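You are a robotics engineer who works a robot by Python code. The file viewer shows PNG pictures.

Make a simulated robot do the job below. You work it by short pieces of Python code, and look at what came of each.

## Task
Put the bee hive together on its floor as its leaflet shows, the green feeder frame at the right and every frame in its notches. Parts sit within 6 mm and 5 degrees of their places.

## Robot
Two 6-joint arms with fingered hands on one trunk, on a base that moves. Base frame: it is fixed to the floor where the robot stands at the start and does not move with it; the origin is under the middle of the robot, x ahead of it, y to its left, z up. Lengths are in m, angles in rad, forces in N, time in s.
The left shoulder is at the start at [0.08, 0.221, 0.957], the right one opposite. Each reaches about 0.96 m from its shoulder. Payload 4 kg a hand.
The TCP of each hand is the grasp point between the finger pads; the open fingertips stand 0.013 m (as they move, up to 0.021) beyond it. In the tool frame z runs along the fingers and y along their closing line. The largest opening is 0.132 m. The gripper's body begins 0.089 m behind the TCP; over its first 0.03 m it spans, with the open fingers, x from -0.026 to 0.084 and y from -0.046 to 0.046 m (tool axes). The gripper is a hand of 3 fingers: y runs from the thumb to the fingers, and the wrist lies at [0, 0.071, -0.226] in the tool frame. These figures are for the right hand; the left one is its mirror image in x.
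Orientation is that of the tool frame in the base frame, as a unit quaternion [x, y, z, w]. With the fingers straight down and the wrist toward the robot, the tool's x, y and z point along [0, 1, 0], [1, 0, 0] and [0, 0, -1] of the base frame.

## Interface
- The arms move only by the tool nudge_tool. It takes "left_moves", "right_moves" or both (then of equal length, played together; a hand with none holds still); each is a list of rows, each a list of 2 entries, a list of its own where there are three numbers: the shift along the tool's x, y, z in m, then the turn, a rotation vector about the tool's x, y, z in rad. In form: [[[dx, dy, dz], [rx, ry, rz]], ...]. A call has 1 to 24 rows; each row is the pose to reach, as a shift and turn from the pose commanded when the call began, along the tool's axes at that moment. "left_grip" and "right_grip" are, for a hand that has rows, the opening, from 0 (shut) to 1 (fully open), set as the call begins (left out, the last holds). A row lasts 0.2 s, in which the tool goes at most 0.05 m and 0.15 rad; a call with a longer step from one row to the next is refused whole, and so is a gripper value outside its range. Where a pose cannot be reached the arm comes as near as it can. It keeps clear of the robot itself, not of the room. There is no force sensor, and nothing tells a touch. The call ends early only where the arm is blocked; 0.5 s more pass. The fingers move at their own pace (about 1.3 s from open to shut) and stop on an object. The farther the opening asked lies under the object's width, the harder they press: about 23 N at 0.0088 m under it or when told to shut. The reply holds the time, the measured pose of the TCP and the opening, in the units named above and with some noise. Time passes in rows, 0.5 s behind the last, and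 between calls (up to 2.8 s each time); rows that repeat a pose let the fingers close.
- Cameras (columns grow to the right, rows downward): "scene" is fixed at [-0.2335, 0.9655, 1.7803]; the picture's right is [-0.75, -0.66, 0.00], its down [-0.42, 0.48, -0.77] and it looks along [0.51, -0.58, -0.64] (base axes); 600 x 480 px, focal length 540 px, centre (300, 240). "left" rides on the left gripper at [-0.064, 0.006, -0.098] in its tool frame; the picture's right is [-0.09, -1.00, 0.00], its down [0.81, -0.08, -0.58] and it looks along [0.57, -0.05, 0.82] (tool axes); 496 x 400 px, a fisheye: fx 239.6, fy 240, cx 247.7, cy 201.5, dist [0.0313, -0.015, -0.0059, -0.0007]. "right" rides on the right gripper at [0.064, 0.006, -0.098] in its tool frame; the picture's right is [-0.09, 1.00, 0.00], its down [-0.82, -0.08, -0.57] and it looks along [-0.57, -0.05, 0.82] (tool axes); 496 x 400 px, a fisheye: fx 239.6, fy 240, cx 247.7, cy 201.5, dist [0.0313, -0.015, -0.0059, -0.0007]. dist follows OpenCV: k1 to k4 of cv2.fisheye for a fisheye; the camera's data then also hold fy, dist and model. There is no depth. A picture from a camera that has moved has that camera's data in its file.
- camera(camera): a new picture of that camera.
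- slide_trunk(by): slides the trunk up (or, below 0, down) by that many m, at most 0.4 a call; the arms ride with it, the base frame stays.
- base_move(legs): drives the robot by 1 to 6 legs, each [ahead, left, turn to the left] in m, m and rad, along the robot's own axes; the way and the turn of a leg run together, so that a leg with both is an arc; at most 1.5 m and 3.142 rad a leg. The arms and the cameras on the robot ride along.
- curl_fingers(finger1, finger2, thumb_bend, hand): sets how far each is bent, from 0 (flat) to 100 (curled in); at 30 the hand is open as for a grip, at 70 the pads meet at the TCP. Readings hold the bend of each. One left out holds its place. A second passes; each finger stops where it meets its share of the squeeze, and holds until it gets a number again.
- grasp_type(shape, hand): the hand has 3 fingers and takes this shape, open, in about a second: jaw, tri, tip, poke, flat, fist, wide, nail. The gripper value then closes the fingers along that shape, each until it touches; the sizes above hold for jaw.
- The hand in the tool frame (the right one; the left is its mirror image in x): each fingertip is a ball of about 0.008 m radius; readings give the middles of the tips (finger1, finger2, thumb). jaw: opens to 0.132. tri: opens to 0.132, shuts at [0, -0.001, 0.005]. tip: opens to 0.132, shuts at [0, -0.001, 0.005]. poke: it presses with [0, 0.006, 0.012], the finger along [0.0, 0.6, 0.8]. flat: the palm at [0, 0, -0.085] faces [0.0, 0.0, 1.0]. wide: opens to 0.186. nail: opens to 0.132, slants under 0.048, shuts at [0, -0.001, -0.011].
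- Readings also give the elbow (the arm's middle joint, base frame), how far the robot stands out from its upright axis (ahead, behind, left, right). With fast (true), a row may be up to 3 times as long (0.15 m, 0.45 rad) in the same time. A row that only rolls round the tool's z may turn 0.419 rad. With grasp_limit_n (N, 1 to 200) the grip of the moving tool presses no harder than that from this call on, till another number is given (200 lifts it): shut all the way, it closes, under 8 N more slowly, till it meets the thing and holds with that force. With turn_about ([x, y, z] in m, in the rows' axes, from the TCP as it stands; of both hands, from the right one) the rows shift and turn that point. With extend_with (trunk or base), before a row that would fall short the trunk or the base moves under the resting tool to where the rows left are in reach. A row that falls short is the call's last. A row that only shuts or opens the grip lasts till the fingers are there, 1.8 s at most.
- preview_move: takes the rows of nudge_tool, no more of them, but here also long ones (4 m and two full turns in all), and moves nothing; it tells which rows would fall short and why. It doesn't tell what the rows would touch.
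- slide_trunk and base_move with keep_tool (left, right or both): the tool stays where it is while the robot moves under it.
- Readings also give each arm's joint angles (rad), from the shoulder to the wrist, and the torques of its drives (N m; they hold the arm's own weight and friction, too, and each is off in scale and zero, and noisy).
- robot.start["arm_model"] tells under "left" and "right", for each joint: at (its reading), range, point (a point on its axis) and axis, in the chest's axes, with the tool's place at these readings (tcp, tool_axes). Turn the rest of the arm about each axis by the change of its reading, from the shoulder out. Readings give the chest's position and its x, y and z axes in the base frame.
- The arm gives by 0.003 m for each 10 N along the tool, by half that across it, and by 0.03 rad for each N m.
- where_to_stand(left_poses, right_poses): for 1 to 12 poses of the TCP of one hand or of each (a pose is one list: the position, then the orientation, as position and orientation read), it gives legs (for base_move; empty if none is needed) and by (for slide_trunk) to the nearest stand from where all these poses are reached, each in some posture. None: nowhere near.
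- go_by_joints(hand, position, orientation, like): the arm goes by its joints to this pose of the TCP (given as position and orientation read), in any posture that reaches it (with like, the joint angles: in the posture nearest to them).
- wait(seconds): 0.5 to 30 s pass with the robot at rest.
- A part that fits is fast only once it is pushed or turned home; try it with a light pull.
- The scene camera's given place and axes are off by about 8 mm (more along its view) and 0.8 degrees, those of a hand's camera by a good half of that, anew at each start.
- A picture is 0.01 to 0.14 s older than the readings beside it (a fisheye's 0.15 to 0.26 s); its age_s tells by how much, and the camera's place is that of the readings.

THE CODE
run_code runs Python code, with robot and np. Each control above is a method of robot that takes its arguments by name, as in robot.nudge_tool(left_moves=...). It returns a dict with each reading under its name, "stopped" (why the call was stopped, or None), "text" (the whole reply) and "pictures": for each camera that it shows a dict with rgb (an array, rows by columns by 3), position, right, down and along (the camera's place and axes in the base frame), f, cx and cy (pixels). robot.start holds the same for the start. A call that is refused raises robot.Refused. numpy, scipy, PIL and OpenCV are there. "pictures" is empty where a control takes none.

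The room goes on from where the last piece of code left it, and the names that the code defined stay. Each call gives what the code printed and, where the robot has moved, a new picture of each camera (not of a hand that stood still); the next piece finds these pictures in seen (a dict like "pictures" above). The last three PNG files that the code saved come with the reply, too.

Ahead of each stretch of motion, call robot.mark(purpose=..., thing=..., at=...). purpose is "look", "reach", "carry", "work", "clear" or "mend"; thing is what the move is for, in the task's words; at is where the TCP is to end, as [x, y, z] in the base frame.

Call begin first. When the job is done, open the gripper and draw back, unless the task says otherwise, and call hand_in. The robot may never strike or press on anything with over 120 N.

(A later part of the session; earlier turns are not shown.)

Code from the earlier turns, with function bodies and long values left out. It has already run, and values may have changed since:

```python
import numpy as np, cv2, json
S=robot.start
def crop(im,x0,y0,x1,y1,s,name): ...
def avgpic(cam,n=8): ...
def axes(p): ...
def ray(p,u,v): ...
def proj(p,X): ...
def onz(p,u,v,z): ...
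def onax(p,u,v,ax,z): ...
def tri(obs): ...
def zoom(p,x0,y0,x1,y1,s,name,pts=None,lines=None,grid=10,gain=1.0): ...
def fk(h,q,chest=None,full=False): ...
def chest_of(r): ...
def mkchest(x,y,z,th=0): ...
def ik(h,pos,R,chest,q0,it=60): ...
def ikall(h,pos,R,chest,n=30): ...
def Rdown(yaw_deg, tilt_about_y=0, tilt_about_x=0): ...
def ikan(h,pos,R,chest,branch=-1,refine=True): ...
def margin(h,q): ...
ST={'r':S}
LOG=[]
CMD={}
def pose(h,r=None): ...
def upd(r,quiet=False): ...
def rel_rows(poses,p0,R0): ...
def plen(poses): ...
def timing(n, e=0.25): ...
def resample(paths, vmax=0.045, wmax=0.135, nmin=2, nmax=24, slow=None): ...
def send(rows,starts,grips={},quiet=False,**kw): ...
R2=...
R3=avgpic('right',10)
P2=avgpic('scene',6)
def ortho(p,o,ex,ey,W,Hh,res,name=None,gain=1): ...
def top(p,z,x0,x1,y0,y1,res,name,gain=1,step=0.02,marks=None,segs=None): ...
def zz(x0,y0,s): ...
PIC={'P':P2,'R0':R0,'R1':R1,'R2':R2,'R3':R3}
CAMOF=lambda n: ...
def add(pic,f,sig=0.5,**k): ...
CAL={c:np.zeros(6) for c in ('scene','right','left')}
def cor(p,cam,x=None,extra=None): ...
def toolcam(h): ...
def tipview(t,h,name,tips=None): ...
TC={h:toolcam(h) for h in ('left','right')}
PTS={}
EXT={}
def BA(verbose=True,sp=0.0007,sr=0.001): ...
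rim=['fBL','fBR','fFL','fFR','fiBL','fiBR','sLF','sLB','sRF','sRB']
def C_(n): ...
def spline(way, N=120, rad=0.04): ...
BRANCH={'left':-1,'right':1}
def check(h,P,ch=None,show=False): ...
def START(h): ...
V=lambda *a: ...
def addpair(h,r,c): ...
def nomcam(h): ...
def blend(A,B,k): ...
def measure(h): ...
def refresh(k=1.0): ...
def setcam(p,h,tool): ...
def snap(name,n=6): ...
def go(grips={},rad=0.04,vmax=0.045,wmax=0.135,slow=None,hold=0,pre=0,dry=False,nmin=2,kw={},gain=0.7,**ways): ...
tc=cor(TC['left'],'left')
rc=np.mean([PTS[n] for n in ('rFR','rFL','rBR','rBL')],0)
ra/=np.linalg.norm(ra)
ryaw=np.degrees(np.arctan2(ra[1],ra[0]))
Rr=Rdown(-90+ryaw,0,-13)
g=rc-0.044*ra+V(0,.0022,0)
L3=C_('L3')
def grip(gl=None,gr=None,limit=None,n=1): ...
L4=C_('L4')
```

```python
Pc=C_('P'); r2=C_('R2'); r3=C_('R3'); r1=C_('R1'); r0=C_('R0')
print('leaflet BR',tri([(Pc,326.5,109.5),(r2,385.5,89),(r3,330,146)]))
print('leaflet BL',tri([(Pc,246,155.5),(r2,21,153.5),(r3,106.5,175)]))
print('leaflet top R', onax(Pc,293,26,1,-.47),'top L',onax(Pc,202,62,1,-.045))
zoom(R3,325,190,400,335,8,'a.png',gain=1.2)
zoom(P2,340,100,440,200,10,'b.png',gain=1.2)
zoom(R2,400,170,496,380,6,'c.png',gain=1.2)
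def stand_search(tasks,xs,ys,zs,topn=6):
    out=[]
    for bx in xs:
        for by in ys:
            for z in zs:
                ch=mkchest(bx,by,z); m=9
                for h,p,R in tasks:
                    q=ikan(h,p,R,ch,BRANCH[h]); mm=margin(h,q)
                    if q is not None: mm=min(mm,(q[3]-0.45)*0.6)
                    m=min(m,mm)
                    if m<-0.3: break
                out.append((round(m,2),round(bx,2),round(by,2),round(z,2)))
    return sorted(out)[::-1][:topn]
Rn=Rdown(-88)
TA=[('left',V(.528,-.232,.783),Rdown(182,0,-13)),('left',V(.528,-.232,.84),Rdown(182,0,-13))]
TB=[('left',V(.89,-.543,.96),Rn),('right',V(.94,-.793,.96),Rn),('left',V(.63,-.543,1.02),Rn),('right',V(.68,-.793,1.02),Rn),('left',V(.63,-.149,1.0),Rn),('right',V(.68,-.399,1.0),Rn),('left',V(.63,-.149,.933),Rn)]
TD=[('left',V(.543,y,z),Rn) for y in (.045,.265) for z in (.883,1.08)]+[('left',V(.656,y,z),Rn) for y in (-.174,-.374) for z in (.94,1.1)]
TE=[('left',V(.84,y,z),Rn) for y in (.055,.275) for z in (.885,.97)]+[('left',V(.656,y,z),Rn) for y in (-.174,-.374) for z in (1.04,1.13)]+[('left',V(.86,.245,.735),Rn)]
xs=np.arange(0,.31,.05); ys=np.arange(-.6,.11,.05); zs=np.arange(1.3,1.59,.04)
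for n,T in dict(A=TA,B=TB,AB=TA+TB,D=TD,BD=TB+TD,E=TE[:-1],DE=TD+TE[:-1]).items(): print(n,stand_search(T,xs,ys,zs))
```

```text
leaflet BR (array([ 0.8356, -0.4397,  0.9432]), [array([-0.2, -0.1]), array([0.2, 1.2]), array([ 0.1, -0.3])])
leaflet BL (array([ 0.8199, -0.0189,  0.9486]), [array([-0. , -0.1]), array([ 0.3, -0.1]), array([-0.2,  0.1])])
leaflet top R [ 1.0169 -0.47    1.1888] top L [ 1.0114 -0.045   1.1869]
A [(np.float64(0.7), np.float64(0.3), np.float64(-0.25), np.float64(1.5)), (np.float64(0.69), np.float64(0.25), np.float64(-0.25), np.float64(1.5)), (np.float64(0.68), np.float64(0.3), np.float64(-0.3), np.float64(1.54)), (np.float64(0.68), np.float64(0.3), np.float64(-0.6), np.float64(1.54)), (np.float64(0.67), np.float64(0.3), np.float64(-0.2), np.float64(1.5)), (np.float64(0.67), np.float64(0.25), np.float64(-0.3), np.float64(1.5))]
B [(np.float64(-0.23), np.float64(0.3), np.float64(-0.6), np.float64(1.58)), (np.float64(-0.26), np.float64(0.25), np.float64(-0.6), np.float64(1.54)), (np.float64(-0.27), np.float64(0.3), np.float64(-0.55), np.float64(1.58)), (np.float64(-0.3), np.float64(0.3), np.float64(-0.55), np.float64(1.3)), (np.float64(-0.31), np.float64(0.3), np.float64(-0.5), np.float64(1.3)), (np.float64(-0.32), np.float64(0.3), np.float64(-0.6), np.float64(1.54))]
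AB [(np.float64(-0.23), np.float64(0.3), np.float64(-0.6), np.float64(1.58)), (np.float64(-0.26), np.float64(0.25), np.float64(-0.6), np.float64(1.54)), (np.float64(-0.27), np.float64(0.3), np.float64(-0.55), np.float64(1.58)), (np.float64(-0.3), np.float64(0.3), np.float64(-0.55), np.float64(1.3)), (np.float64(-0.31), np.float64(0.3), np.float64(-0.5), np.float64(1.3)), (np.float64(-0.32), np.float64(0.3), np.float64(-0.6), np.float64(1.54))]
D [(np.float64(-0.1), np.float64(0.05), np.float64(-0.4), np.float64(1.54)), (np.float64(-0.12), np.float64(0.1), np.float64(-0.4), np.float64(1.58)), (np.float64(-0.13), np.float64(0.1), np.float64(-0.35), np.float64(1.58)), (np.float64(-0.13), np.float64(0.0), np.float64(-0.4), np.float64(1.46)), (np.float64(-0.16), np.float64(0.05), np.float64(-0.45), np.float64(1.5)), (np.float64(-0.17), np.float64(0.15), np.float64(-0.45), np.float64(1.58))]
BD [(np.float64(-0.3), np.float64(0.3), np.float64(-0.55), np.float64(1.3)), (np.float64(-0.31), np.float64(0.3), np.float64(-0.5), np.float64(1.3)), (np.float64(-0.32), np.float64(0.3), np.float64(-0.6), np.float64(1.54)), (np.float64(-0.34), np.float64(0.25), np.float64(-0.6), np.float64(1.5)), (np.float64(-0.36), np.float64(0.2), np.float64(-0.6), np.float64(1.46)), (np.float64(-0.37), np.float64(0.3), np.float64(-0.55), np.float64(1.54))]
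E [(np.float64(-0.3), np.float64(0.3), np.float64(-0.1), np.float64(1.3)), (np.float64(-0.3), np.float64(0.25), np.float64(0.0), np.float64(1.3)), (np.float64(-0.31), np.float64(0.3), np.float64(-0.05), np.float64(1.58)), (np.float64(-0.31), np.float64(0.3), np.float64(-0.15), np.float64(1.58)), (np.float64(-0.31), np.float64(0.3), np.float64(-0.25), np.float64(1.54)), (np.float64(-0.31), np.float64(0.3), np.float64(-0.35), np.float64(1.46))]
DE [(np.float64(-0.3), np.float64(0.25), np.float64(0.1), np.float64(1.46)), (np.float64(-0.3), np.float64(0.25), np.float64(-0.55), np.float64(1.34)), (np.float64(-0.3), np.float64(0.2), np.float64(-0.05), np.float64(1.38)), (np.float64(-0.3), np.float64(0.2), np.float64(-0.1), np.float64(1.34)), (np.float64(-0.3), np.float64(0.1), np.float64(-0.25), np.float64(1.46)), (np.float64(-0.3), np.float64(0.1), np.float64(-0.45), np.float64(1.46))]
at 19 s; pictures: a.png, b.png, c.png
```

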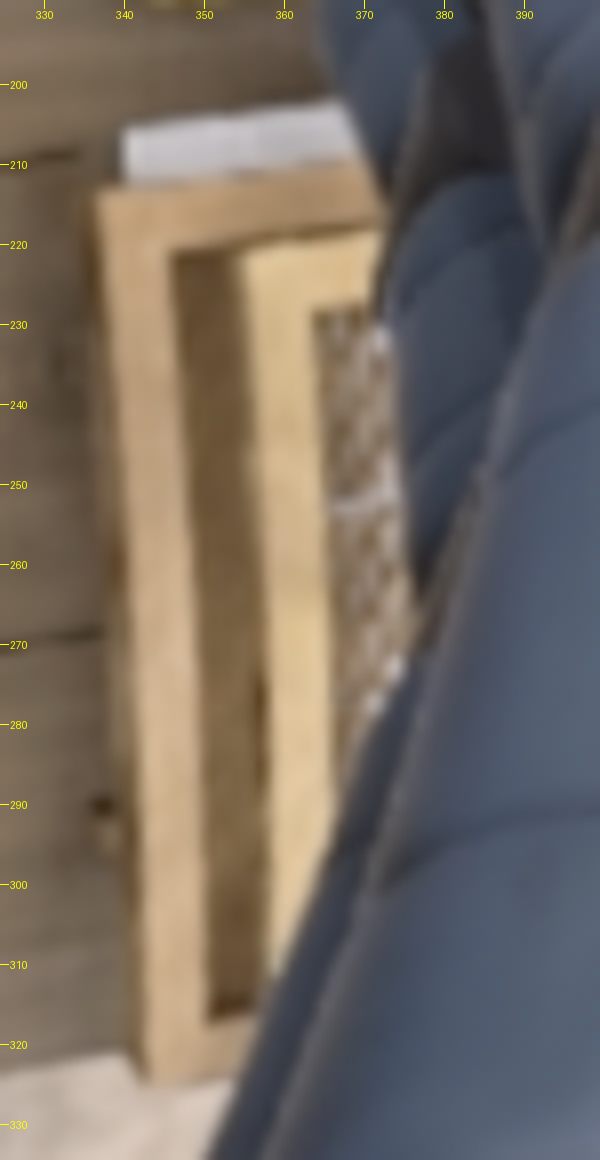

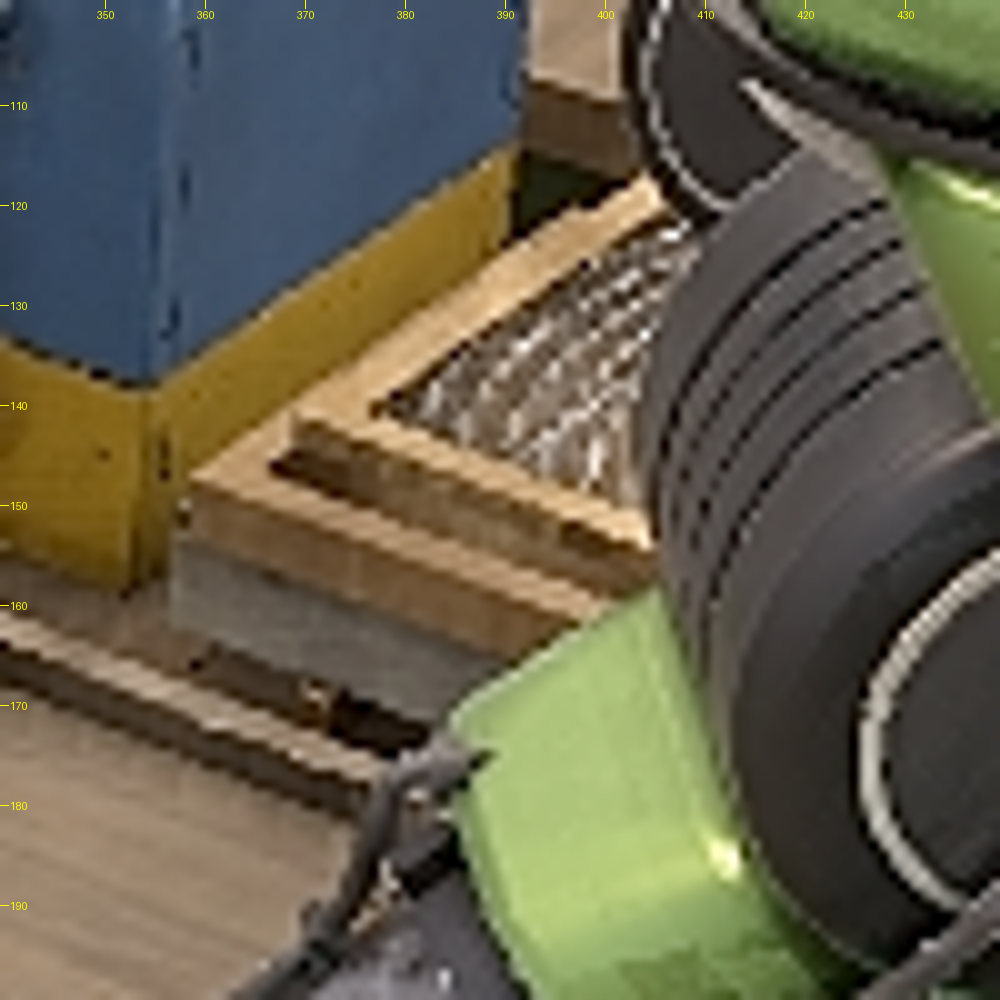

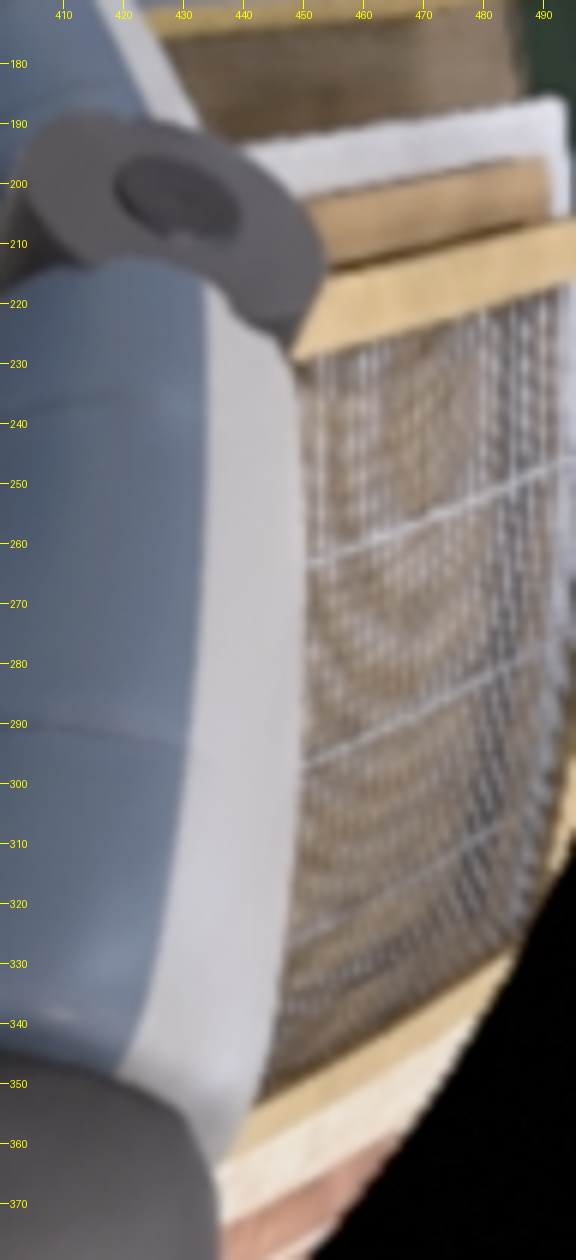

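```python
def stand_search(tasks,xs,ys,zs,topn=5):
    out=[]
    for bx in xs:
        for by in ys:
            for z in zs:
                ch=mkchest(bx,by,z); m=9
                for h,p,R in tasks:
                    q=ikan(h,p,R,ch,BRANCH[h]); mm=margin(h,q)
                    if q is not None: mm=min(mm,(q[3]-0.45)*0.6)
                    m=min(m,mm)
                    if m<-0.2: m=-1; break
                out.append(tuple(round(float(v),2) for v in (m,bx,by,z)))
    return sorted(out)[::-1][:topn]
RL=lambda t,yaw=2.2,roll=0:Rdown(90+yaw,-t,roll)
RR=lambda t,yaw=2.2,roll=0:Rdown(-90+yaw,t,roll)
print(RL(20)[:,2],RR(20)[:,2])
def boxT(t,zp,zl,zd):
    return [('left',V(.91,-.543,zp),RL(t)),('right',V(.92,-.793,zp),RR(t)),('left',V(.63,-.543,zl),RL(t)),('right',V(.64,-.793,zl),RR(t)),('left',V(.65,-.149,zl),RL(t)),('right',V(.66,-.399,zl),RR(t)),('left',V(.65,-.149,zd),RL(t))]
xs=np.arange(0,.31,.05); ys=np.arange(-.6,.16,.05); zs=np.arange(1.26,1.59,.04)
for t in (0,15,25,35): print('blue',t,stand_search(boxT(t,.955,1.01,.93),xs,ys[:8],zs))
for t in (15,25,35): print('yellow',t,stand_search(boxT(t,.80,1.07,1.035),xs,ys[:8],zs))
for t in (0,10):
    TD=[('right',V(.543,y,z),RR(t)) for y in (.045,.265) for z in (.883,1.05)]+[('right',V(.656,y,z),RR(t)) for y in (-.174,-.374) for z in (.94,1.1)]
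    TE=[('right',V(.84,y,z),RR(t)) for y in (.055,.275) for z in (.885,.97)]+[('right',V(.656,y,z),RR(t)) for y in (-.174,-.374) for z in (1.04,1.13)]
    print('R brown',t,stand_search(TD,xs,ys[6:],zs)); print('R light',t,stand_search(TE,xs,ys[6:],zs))
    TD=[('left',p,RL(t)) for _,p,_ in TD]; TE=[('left',p,RL(t)) for _,p,_ in TE]
    print('L brown',t,stand_search(TD,xs,ys[6:],zs)); print('L light',t,stand_search(TE,xs,ys[6:],zs))
```

```text
[ 0.3418  0.0131 -0.9397] [ 0.3418  0.0131 -0.9397]
blue 0 [(-0.1, 0.3, -0.5, 1.58), (-0.13, 0.25, -0.5, 1.54), (-0.14, 0.3, -0.45, 1.58), (-0.14, 0.25, -0.6, 1.58), (-0.16, 0.3, -0.55, 1.58)]
blue 15 [(0.09, 0.25, -0.5, 1.58), (0.07, 0.2, -0.5, 1.54), (0.04, 0.25, -0.45, 1.58), (0.03, 0.3, -0.5, 1.58), (0.02, 0.25, -0.55, 1.58)]
blue 25 [(0.11, 0.25, -0.45, 1.58), (0.11, 0.2, -0.45, 1.54), (0.11, 0.15, -0.5, 1.5), (0.08, 0.2, -0.5, 1.58), (0.08, 0.15, -0.5, 1.46)]
blue 35 [(0.11, 0.15, -0.45, 1.5), (0.1, 0.25, -0.4, 1.58), (0.1, 0.2, -0.4, 1.54), (0.09, 0.15, -0.45, 1.46), (0.09, 0.1, -0.45, 1.42)]
yellow 15 [(-1.0, 0.3, -0.25, 1.58), (-1.0, 0.3, -0.25, 1.54), (-1.0, 0.3, -0.25, 1.5), (-1.0, 0.3, -0.25, 1.46), (-1.0, 0.3, -0.25, 1.42)]
yellow 25 [(-0.1, 0.3, -0.5, 1.54), (-0.11, 0.25, -0.5, 1.5), (-0.16, 0.25, -0.5, 1.46), (-0.16, 0.25, -0.55, 1.5), (-0.16, 0.2, -0.5, 1.42)]
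yellow 35 [(-0.04, 0.15, -0.5, 1.38), (-0.07, 0.1, -0.55, 1.34), (-0.08, 0.2, -0.5, 1.46), (-0.09, 0.2, -0.5, 1.42), (-0.09, 0.15, -0.55, 1.38)]
R brown 0 [(-0.11, 0.05, 0.05, 1.54), (-0.13, 0.1, 0.1, 1.58), (-0.13, 0.1, 0.05, 1.58), (-0.13, 0.0, 0.0, 1.46), (-0.14, 0.0, 0.05, 1.46)]
R light 0 [(-1.0, 0.3, 0.15, 1.58), (-1.0, 0.3, 0.15, 1.54), (-1.0, 0.3, 0.15, 1.5), (-1.0, 0.3, 0.15, 1.46), (-1.0, 0.3, 0.15, 1.42)]
L brown 0 [(-0.14, 0.3, 0.05, 1.5), (-0.17, 0.1, -0.2, 1.58), (-0.17, 0.0, -0.25, 1.5), (-0.18, 0.1, -0.25, 1.58), (-0.18, 0.05, -0.25, 1.54)]
L light 0 [(0.28, 0.3, 0.0, 1.58), (0.26, 0.25, 0.0, 1.54), (0.23, 0.3, -0.05, 1.58), (0.21, 0.25, -0.05, 1.54), (0.19, 0.3, 0.05, 1.54)]
R brown 10 [(0.03, 0.05, 0.05, 1.58), (0.0, 0.0, 0.05, 1.54), (-0.01, 0.0, 0.0, 1.5), (-0.02, 0.1, 0.0, 1.58), (-0.02, 0.05, 0.0, 1.54)]
R light 10 [(-1.0, 0.3, 0.15, 1.58), (-1.0, 0.3, 0.15, 1.54), (-1.0, 0.3, 0.15, 1.5), (-1.0, 0.3, 0.15, 1.46), (-1.0, 0.3, 0.15, 1.42)]
L brown 10 [(-0.03, 0.3, 0.05, 1.5), (-0.03, 0.3, 0.0, 1.58), (-0.04, 0.2, -0.05, 1.58), (-0.04, 0.05, -0.25, 1.58), (-0.04, 0.0, -0.25, 1.54)]
L light 10 [(0.34, 0.25, 0.0, 1.54), (0.32, 0.3, 0.0, 1.58), (0.32, 0.3, -0.05, 1.58), (0.32, 0.2, 0.0, 1.5), (0.3, 0.25, -0.05, 1.54)]
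at 19 s; pictures: none, as the robot has not moved
```

```python
def detail(tasks,bx,by,z,br=None):
    ch=mkchest(bx,by,z)
    for h,p,R in tasks:
        q=ikan(h,p,R,ch,br or BRANCH[h]); print('  ',h,p,None if q is None else (q.round(2),round(margin(h,q),2),fk(h,q,ch,True)[2][3].round(2)))
print('blue'); detail(boxT(20,.955,1.01,.93),.25,-.48,1.56)
TDr=[('right',V(.543,y,z),RR(0)) for y in (.045,.177,.221) for z in (.883,1.04)]+[('right',V(.656,y,z),RR(0)) for y in (-.214,-.374) for z in (.94,1.1)]
print('R brown',stand_search(TDr,xs,ys[6:],zs)); detail(TDr,.12,-.05,1.55)
BRANCH['right']=-1; print('other branch',stand_search(TDr,xs,ys[6:],zs)); print(stand_search(boxT(20,.955,1.01,.93),xs,ys[:8],zs)); BRANCH['right']=1
TDl=[('left',V(.543,.265,z),RL(0)) for z in (.883,1.05)]+[('left',V(.656,-.174,z),RL(0)) for z in (.94,1.1)]
print('L one',stand_search(TDl,xs,ys[6:],zs))
print('red'); detail(TA,.25,-.48,1.5); detail(TA,.25,-.35,1.5); detail(TA,.2,-.3,1.5)
```

```text
blue
   left [ 0.91  -0.543  0.955] (array([-0.4 ,  0.5 ,  0.  ,  0.94,  0.63, -0.92,  1.63]), np.float64(0.9), array([ 0.52, -0.34,  1.25]))
   right [ 0.92  -0.793  0.955] (array([ 0.31,  0.48,  0.  ,  0.96, -2.37,  1.45, -2.14]), np.float64(0.5), array([ 0.53, -0.76,  1.25]))
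   left [ 0.63  -0.543  1.01 ] (array([-0.77, -0.19,  0.  ,  1.98,  0.3 , -1.07,  2.2 ]), np.float64(0.59), array([ 0.3 , -0.24,  1.19]))
   right [ 0.64  -0.793  1.01 ] (array([ 0.6 , -0.24,  0.  ,  2.02, -2.35,  1.9 , -2.12]), np.float64(0.11), array([ 0.28, -0.67,  1.19]))
   left [ 0.65  -0.149  1.01 ] (array([ 0.63, -0.21,  0.  ,  2.  ,  0.79, -1.87,  1.06]), np.float64(0.14), array([ 0.29, -0.28,  1.19]))
   right [ 0.66  -0.399  1.01 ] (array([-0.73, -0.09,  0.  ,  1.89, -2.76,  1.12, -1.06]), np.float64(0.1), array([ 0.33, -0.7 ,  1.18]))
   left [ 0.65  -0.149  0.93 ] (array([ 0.63, -0.21,  0.  ,  1.76,  0.76, -1.7 ,  0.89]), np.float64(0.31), array([ 0.3 , -0.28,  1.19]))
R brown [(-0.06, 0.0, 0.0, 1.5), (-0.09, 0.05, 0.0, 1.54), (-0.1, 0.1, 0.0, 1.58), (-0.11, 0.05, 0.05, 1.54), (-0.12, 0.2, -0.1, 1.58)]
   right [0.543 0.045 0.883] (array([-0.61,  0.14,  0.  ,  1.32, -2.5 ,  1.12, -1.18]), np.float64(0.37), array([ 0.27, -0.22,  1.18]))
   right [0.543 0.045 1.04 ] (array([-0.61,  0.14,  0.  ,  1.77, -2.57,  1.5 , -0.91]), np.float64(0.29), array([ 0.27, -0.22,  1.18]))
   right [0.543 0.177 0.883] (array([-0.83,  0.43,  0.  ,  0.91, -2.52,  0.9 , -1.07]), np.float64(0.34), array([ 0.33, -0.13,  1.22]))
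   right [0.543 0.177 1.04 ] (array([-0.83,  0.38,  0.  ,  1.45, -2.65,  1.32, -0.78]), np.float64(0.21), array([ 0.32, -0.14,  1.22]))
   right [0.543 0.221 0.883] (array([-0.88,  0.58,  0.  ,  0.66, -2.49,  0.79, -1.09]), np.float64(0.37), array([ 0.35, -0.09,  1.26]))
   right [0.543 0.221 1.04 ] (array([-0.88,  0.47,  0.  ,  1.3 , -2.67,  1.25, -0.76]), np.float64(0.19), array([ 0.33, -0.11,  1.23]))
   right [ 0.656 -0.214  0.94 ] (array([ 0.03,  0.22,  0.  ,  1.38, -2.44,  1.64, -1.6 ]), np.float64(0.37), array([ 0.32, -0.27,  1.19]))
   right [ 0.656 -0.214  1.1  ] (array([ 0.03,  0.28,  0.  ,  1.77, -2.37,  1.97, -1.29]), np.float64(0.03), array([ 0.34, -0.28,  1.2 ]))
   right [ 0.656 -0.374  0.94 ] (array([ 0.36,  0.31,  0.  ,  1.26, -2.48,  1.82, -1.88]), np.float64(0.19), array([ 0.34, -0.32,  1.2 ]))
   right [ 0.656 -0.374  1.1  ] (array([ 0.36,  0.36,  0.  ,  1.66, -2.35,  2.16, -1.56]), np.float64(-0.15), array([ 0.35, -0.33,  1.21]))
other branch [(-0.06, 0.0, 0.0, 1.5), (-0.09, 0.05, 0.0, 1.54), (-0.1, 0.1, 0.0, 1.58), (-0.11, 0.05, 0.05, 1.54), (-0.12, 0.2, -0.1, 1.58)]
[(0.14, 0.25, -0.5, 1.58), (0.12, 0.2, -0.5, 1.54), (0.09, 0.25, -0.45, 1.58), (0.08, 0.2, -0.55, 1.58), (0.08, 0.2, -0.6, 1.58)]
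L one [(0.22, 0.25, 0.1, 1.58), (0.21, 0.3, 0.15, 1.58), (0.21, 0.3, 0.1, 1.58), (0.2, 0.25, 0.15, 1.54), (0.13, 0.25, 0.1, 1.54)]
red
   left [ 0.528 -0.232  0.783] (array([ 0.15, -0.47,  0.  ,  1.76,  0.07, -0.82,  2.99]), np.float64(0.01), array([ 0.19, -0.28,  1.15]))
   left [ 0.528 -0.232  0.84 ] (array([ 0.15, -0.51,  0.  ,  1.96,  0.06, -0.98,  3.  ]), np.float64(-0.0), array([ 0.18, -0.28,  1.15]))
   left [ 0.528 -0.232  0.783] (array([-0.51, -0.41,  0.  ,  1.72, -0.3 , -0.93, -2.46]), np.float64(0.54), array([ 0.23, -0.07,  1.14]))
   left [ 0.528 -0.232  0.84 ] (array([-0.51, -0.45,  0.  ,  1.92, -0.27, -1.08, -2.51]), np.float64(0.49), array([ 0.22, -0.07,  1.15]))
   left [ 0.528 -0.232  0.783] (array([-0.58, -0.23,  0.  ,  1.59, -0.32, -0.99, -2.4 ]), np.float64(0.6), array([ 0.24, -0.05,  1.13]))
   left [ 0.528 -0.232  0.84 ] (array([-0.58, -0.27,  0.  ,  1.79, -0.29, -1.14, -2.46]), np.float64(0.55), array([ 0.23, -0.05,  1.13]))
at 19 s; pictures: none, as the robot has not moved
```

```python
refresh(1.0); CMD['left']=(CMD['left'][0]-V(0,0,.001),CMD['left'][1])
FC=np.mean([PTS[n] for n in ('fBL','fBR','fFL','fFR')],0)
ex=(PTS['fBL']+PTS['fBR']-PTS['fFL']-PTS['fFR']); ey=(PTS['fBL']+PTS['fFL']-PTS['fBR']-PTS['fFR'])
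HY=np.degrees((np.arctan2(ex[1],ex[0])+np.arctan2(-ey[0],ey[1]))/2); print(FC,HY,np.linalg.norm(ex)/2,np.linalg.norm(ey)/2)
HX_=V(np.cos(np.radians(HY)),np.sin(np.radians(HY)),0); HY_=V(-HX_[1],HX_[0],0); UP=V(0,0,1)
gapc=np.mean([PTS[n] for n in ('sLF','sLB','sRF','sRB')],0); print(gapc,(gapc-FC)@HX_,(gapc-FC)@HY_)
Rp=Rdown(180+HY,0,-13); pp=gapc+HY_*0.0425+UP*0.045
wl=[(V(.612,.36,.90),Rdown(-90,4,-13)),(V(.58,.30,.965),Rdown(-105,8,-10)),(V(.53,-.06,.955),Rdown(-160,0,-10)),(pp+V(0,.01,.06),Rp),(pp,Rp)]
wr=[(V(.70,-.58,1.22),Rdown(-88,36))]
rows=go(left=wl,right=wr,rad=0.08,dry=2)
```

```text
[ 0.656  -0.274   0.7828] 2.0182930874704983 0.2724652321834958 0.2724918940373386
[ 0.5294 -0.2789  0.7828] -0.1266963475798215 -0.000507270792636451
    [0.6148 0.3276 0.7531] [ 0.17  0.45  0.    1.16 -0.47 -1.53 -1.7 ] [0.275 0.253 1.016]
    [0.6142 0.3343 0.7834] [ 0.18  0.44  0.    1.26 -0.47 -1.59 -1.75] [0.271 0.255 1.013]
    [0.6134 0.3431 0.8234] [ 0.2   0.44  0.    1.38 -0.46 -1.67 -1.82] [0.27  0.258 1.013]
    [0.6125 0.3516 0.8639] [ 0.22  0.45  0.    1.48 -0.46 -1.75 -1.89] [0.274 0.262 1.016]
    [0.6064 0.3476 0.9042] [ 0.21  0.44  0.    1.61 -0.46 -1.81 -1.97] [0.273 0.261 1.015]
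    [0.5939 0.3258 0.9367] [ 0.18  0.42  0.    1.75 -0.46 -1.86 -2.07] [0.265 0.253 1.01 ]
    [0.5815 0.2927 0.9577] [ 0.11  0.39  0.    1.87 -0.46 -1.89 -2.15] [0.257 0.24  1.004]
    [0.5735 0.2528 0.9637] [ 0.03  0.37  0.    1.92 -0.46 -1.91 -2.19] [0.252 0.226 1.001]
    [0.5678 0.2118 0.9626] [-0.06  0.36  0.    1.93 -0.47 -1.91 -2.22] [0.248 0.211 0.999]
    [0.5621 0.1709 0.9614] [-0.15  0.35  0.    1.93 -0.47 -1.91 -2.25] [0.245 0.196 0.999]
    [0.5564 0.1299 0.9603] [-0.23  0.36  0.    1.92 -0.47 -1.91 -2.28] [0.244 0.182 1.   ]
    [0.5507 0.0889 0.9591] [-0.32  0.37  0.    1.9  -0.47 -1.9  -2.3 ] [0.245 0.166 1.002]
    [0.545  0.0479 0.958 ] [-0.4   0.39  0.    1.86 -0.47 -1.89 -2.32] [0.246 0.15  1.006]
    [0.5393 0.0069 0.9567] [-0.48  0.42  0.    1.81 -0.46 -1.87 -2.34] [0.248 0.133 1.011]
    [ 0.5347 -0.034   0.9525] [-0.56  0.46  0.    1.74 -0.45 -1.84 -2.35] [0.251 0.115 1.017]
    [ 0.5314 -0.0745  0.9444] [-0.62  0.5   0.    1.65 -0.43 -1.8  -2.36] [0.254 0.097 1.025]
    [ 0.5295 -0.1141  0.9326] [-0.68  0.54  0.    1.54 -0.41 -1.74 -2.35] [0.257 0.079 1.035]
    [ 0.5288 -0.1527  0.9176] [-0.73  0.59  0.    1.4  -0.39 -1.66 -2.34] [0.261 0.061 1.047]
    [ 0.5284 -0.1904  0.9006] [-0.77  0.65  0.    1.25 -0.37 -1.57 -2.33] [0.266 0.041 1.062]
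    [ 0.528  -0.22    0.8728] [-0.8   0.7   0.    1.07 -0.36 -1.45 -2.3 ] [0.271 0.025 1.076]
    [ 0.5279 -0.2328  0.8446] [-0.81  0.73  0.    0.93 -0.36 -1.35 -2.27] [0.274 0.017 1.084]
    [ 0.5279 -0.2365  0.8278] [-0.82  0.75  0.    0.86 -0.37 -1.3  -2.24] [0.275 0.014 1.088]
 check left min margin 0.10 at 9/22 lowest elbow [0.2453 0.1964 0.9987]
    [ 0.7409 -0.3069  1.233 ] [ 0.29  0.94  0.    1.63 -2.2   1.94 -1.47] [ 0.392 -0.315  1.145]
    [ 0.7394 -0.3169  1.2325] [ 0.31  0.94  0.    1.62 -2.19  1.94 -1.48] [ 0.391 -0.321  1.146]
    [ 0.7375 -0.3301  1.2319] [ 0.33  0.94  0.    1.61 -2.17  1.95 -1.5 ] [ 0.389 -0.329  1.147]
    [ 0.7355 -0.3435  1.2313] [ 0.36  0.95  0.    1.59 -2.16  1.96 -1.51] [ 0.387 -0.336  1.149]
    [ 0.7332 -0.3583  1.2305] [ 0.39  0.95  0.    1.58 -2.14  1.97 -1.53] [ 0.385 -0.345  1.15 ]
    [ 0.7311 -0.3725  1.2299] [ 0.41  0.96  0.    1.56 -2.13  1.98 -1.55] [ 0.383 -0.353  1.153]
    [ 0.729  -0.3868  1.2292] [ 0.44  0.97  0.    1.54 -2.11  1.99 -1.57] [ 0.381 -0.361  1.155]
    [ 0.7268 -0.4009  1.2285] [ 0.46  0.98  0.    1.52 -2.1   2.   -1.58] [ 0.379 -0.369  1.158]
    [ 0.7248 -0.4143  1.2279] [ 0.48  0.98  0.    1.5  -2.09  2.   -1.6 ] [ 0.377 -0.376  1.16 ]
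    [ 0.7228 -0.4276  1.2273] [ 0.5   0.99  0.    1.47 -2.08  2.01 -1.62] [ 0.375 -0.383  1.163]
    [ 0.7208 -0.4409  1.2266] [ 0.53  1.    0.    1.45 -2.07  2.02 -1.65] [ 0.373 -0.39   1.167]
    [ 0.7189 -0.4542  1.226 ] [ 0.55  1.01  0.    1.42 -2.07  2.02 -1.67] [ 0.37  -0.397  1.17 ]
    [ 0.7169 -0.4676  1.2253] [ 0.57  1.02  0.    1.4  -2.06  2.03 -1.69] [ 0.368 -0.404  1.174]
    [ 0.7149 -0.4809  1.2247] [ 0.59  1.04  0.    1.37 -2.05  2.04 -1.72] [ 0.366 -0.411  1.178]
    [ 0.7128 -0.4944  1.2241] [ 0.61  1.05  0.    1.33 -2.05  2.04 -1.74] [ 0.364 -0.418  1.183]
    [ 0.7108 -0.5079  1.2234] [ 0.63  1.06  0.    1.3  -2.05  2.05 -1.77] [ 0.362 -0.425  1.188]
    [ 0.7088 -0.5215  1.2228] [ 0.65  1.08  0.    1.26 -2.05  2.05 -1.8 ] [ 0.36  -0.432  1.193]
    [ 0.7068 -0.5348  1.2222] [ 0.67  1.1   0.    1.22 -2.05  2.05 -1.83] [ 0.357 -0.438  1.199]
    [ 0.7047 -0.5484  1.2215] [ 0.68  1.11  0.    1.18 -2.05  2.06 -1.86] [ 0.355 -0.445  1.205]
    [ 0.7025 -0.5632  1.2208] [ 0.7   1.14  0.    1.13 -2.05  2.06 -1.89] [ 0.353 -0.452  1.213]
    [ 0.7009 -0.5743  1.2203] [ 0.72  1.15  0.    1.09 -2.06  2.06 -1.92] [ 0.351 -0.458  1.219]
    [ 0.7  -0.58  1.22] [ 0.73  1.16  0.    1.07 -2.06  2.06 -1.94] [ 0.35  -0.46   1.223]
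 check right min margin -0.06 at 21/22 lowest elbow [ 0.3923 -0.315   1.1449]
rows 22 right hand would fall short: row 13, 14, 15, 16, 17, 18, 19, 20, 21, 22 (row 13: joint 5 at its end (1 is at the shoulder); short by 0.014 m and 0.017 rad; the last pose is in reach with the trunk moved by 0.1 m; with extend_with the robot looks for a place from which the rows are in reach)
at 19 s; pictures: scene
```

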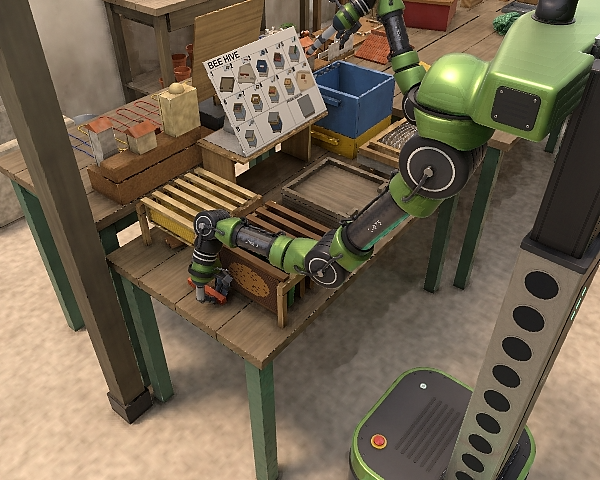

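```python
wr=[(V(.67,-.57,1.16),Rdown(-108,34))]
rows=go(left=wl,right=wr,rad=0.08,dry=True)
if min(margin('right',ikan('right',p,R,chest_of(ST['r']),1)) for p,R in rows['right'])>0.02:
    robot.mark(purpose='carry',thing='red entrance block',at=(pp-UP*0.045).tolist())
    go(left=wl,right=wr,rad=0.08,hold=1)
    snap('L5'); snap('R4'); snap('P3')
    zoom(C_('L5'),130,0,380,380,3.3,'a.png',pts=[PTS[n] for n in rim+['lFL','lFR']],gain=1.2)
    zoom(C_('R4'),0,0,496,400,2.6,'b.png',grid=20)
```

```text
check left min margin 0.10 at 9/22 lowest elbow [0.2453 0.1964 0.9987]
 check right min margin 0.06 at 9/22 lowest elbow [ 0.3431 -0.3933  1.1264]
rows 22 every row is in reach
t 25.0 rows 23 stopped None chest z 1.3375
   left [ 0.5302 -0.2371  0.8269] err mm [ 2.3 -0.6 -0.9] deg [-0.13  0.25  0.26] w 0.0157 q [-0.82  0.75  0.    0.87 -0.36 -1.31 -2.25]
   right [ 0.6691 -0.5688  1.1587] err mm [-0.9  1.2 -1.3] deg [ 0.02  0.09 -0.12] w 0.132 q [ 0.7   0.89  0.    1.49 -2.2   1.92 -1.62]
at 25 s; pictures: scene, right, left, a.png, b.png
```

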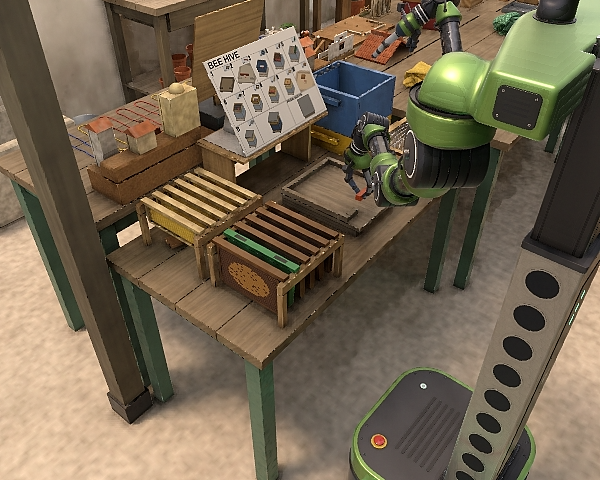

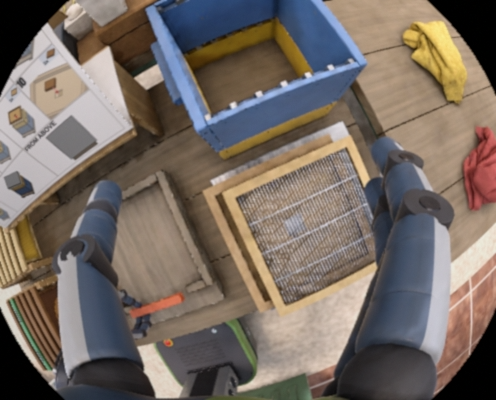

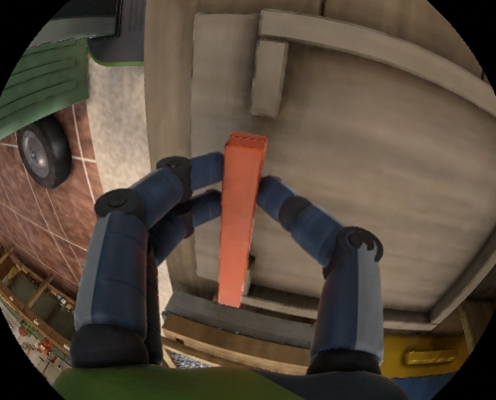

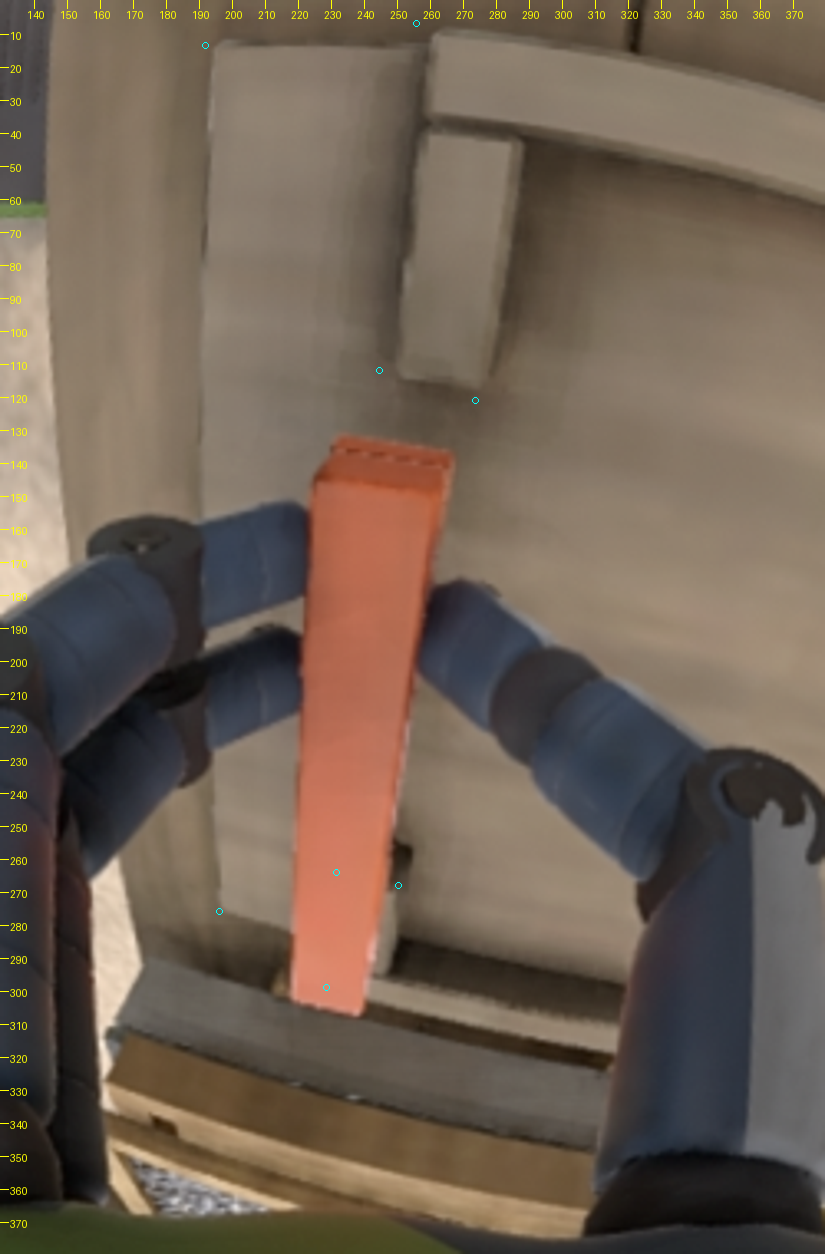

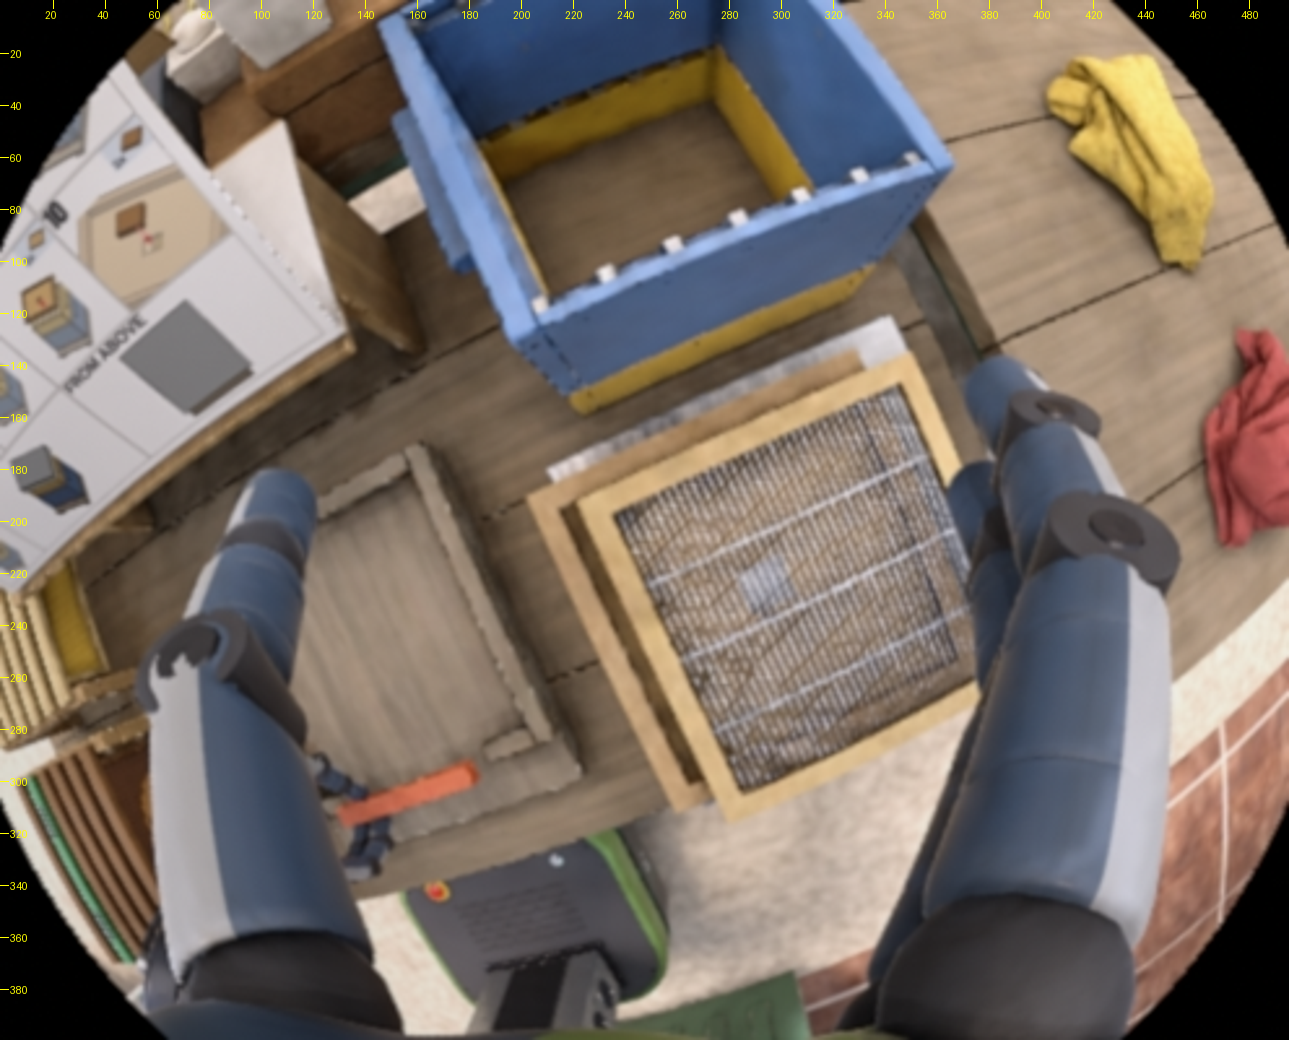

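```python
zoom(PIC['L5'],185,0,300,160,8,'a.png',gain=1.1)
zoom(PIC['L5'],185,240,460,345,5,'b.png',gain=1.3)
zoom(PIC['R4'],115,160,240,330,7.5,'c.png',gain=1.0)
```

```text
at 25 s; pictures: a.png, b.png, c.png
```

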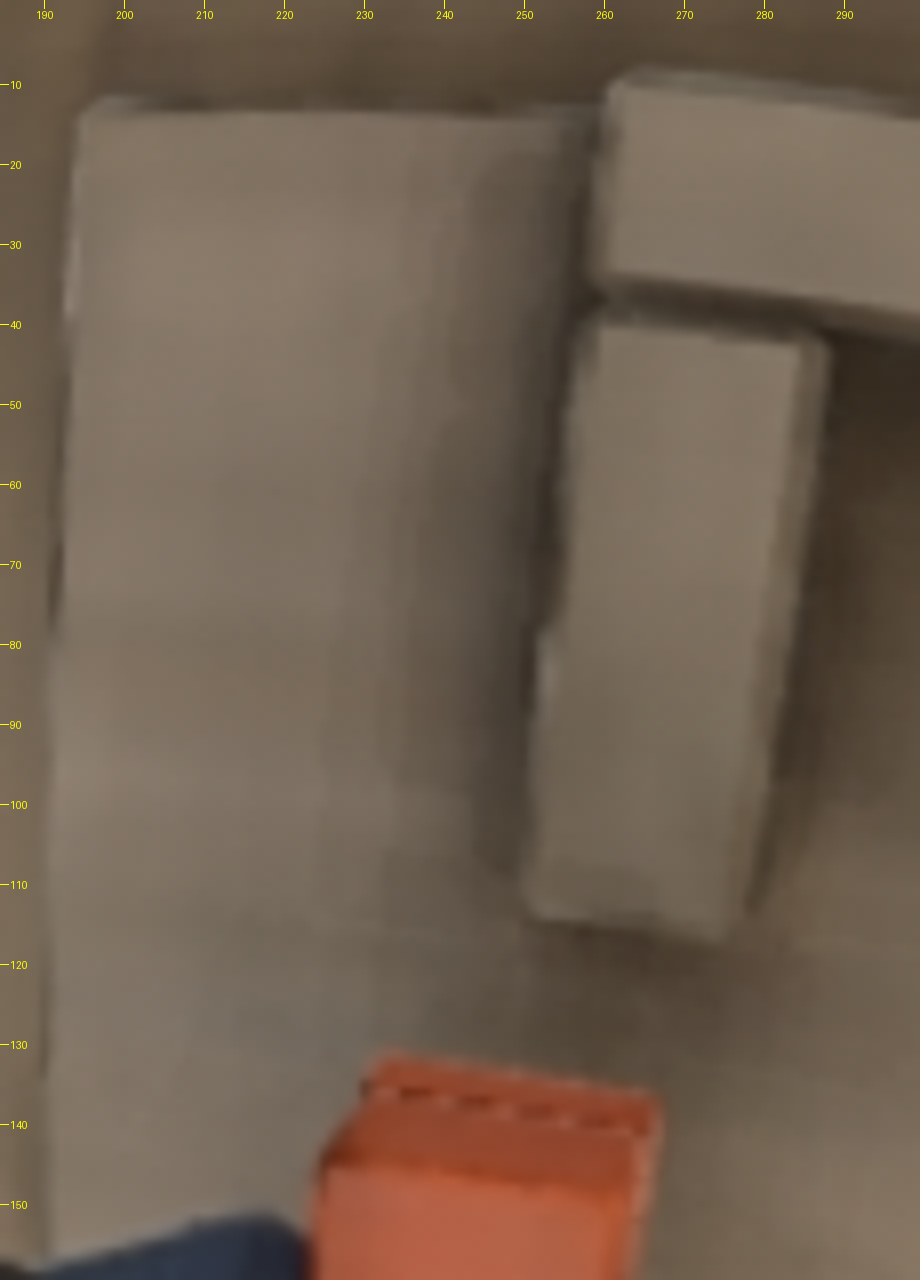

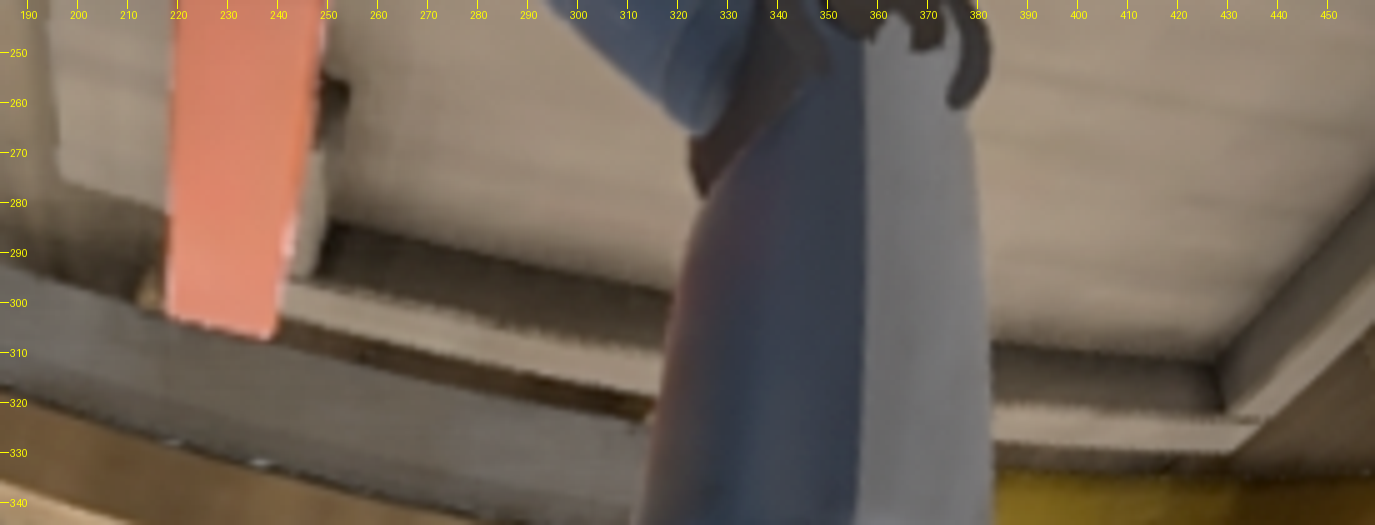

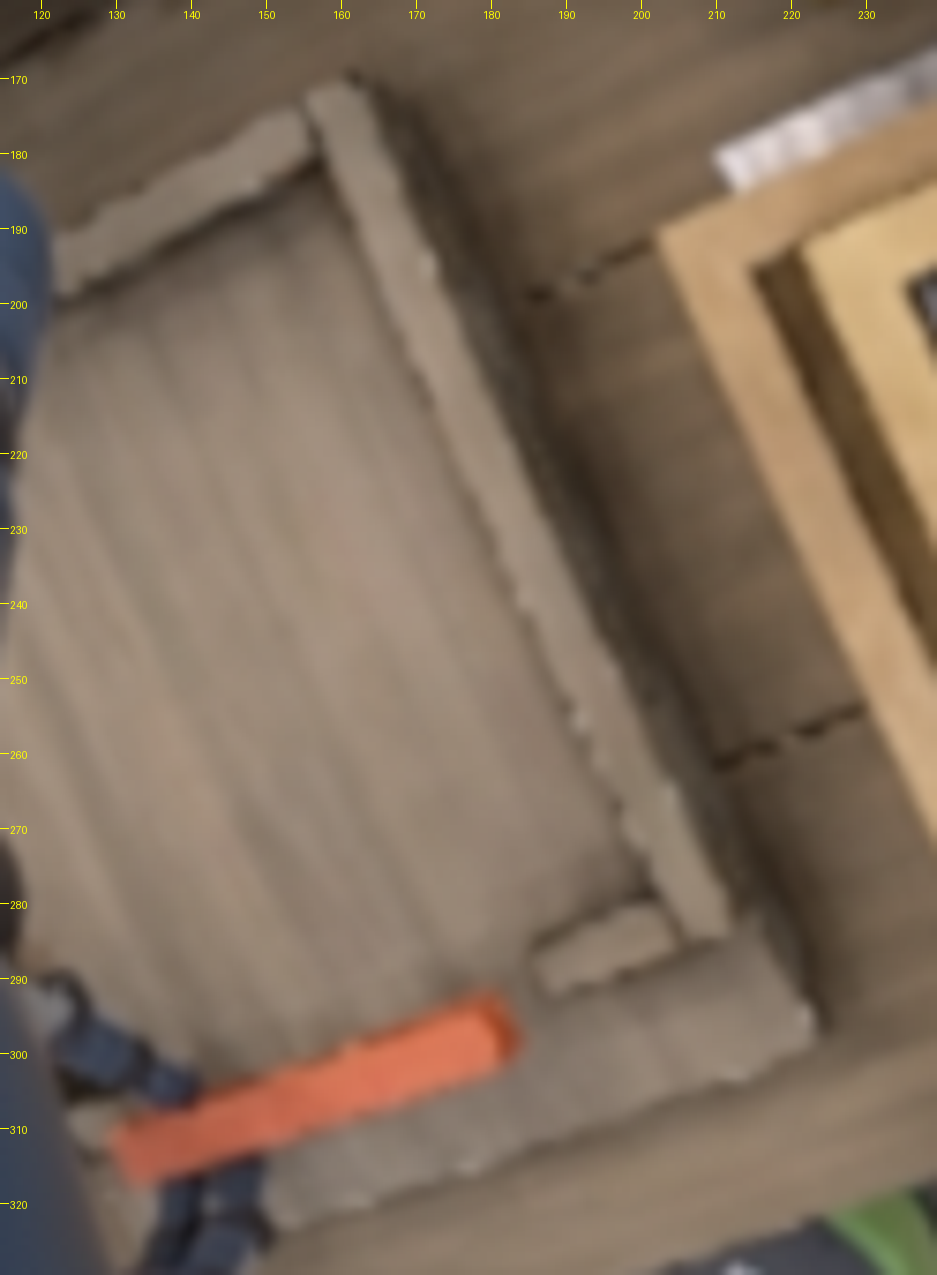

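```python
zoom(PIC['R4'],135,0,380,170,5.5,'a.png',gain=1.0)
zoom(PIC['R4'],195,110,390,325,6,'b.png',gain=0.9)
zoom(PIC['L5'],205,235,275,320,12,'c.png',gain=1.3)
```

```text
at 25 s; pictures: a.png, b.png, c.png
```

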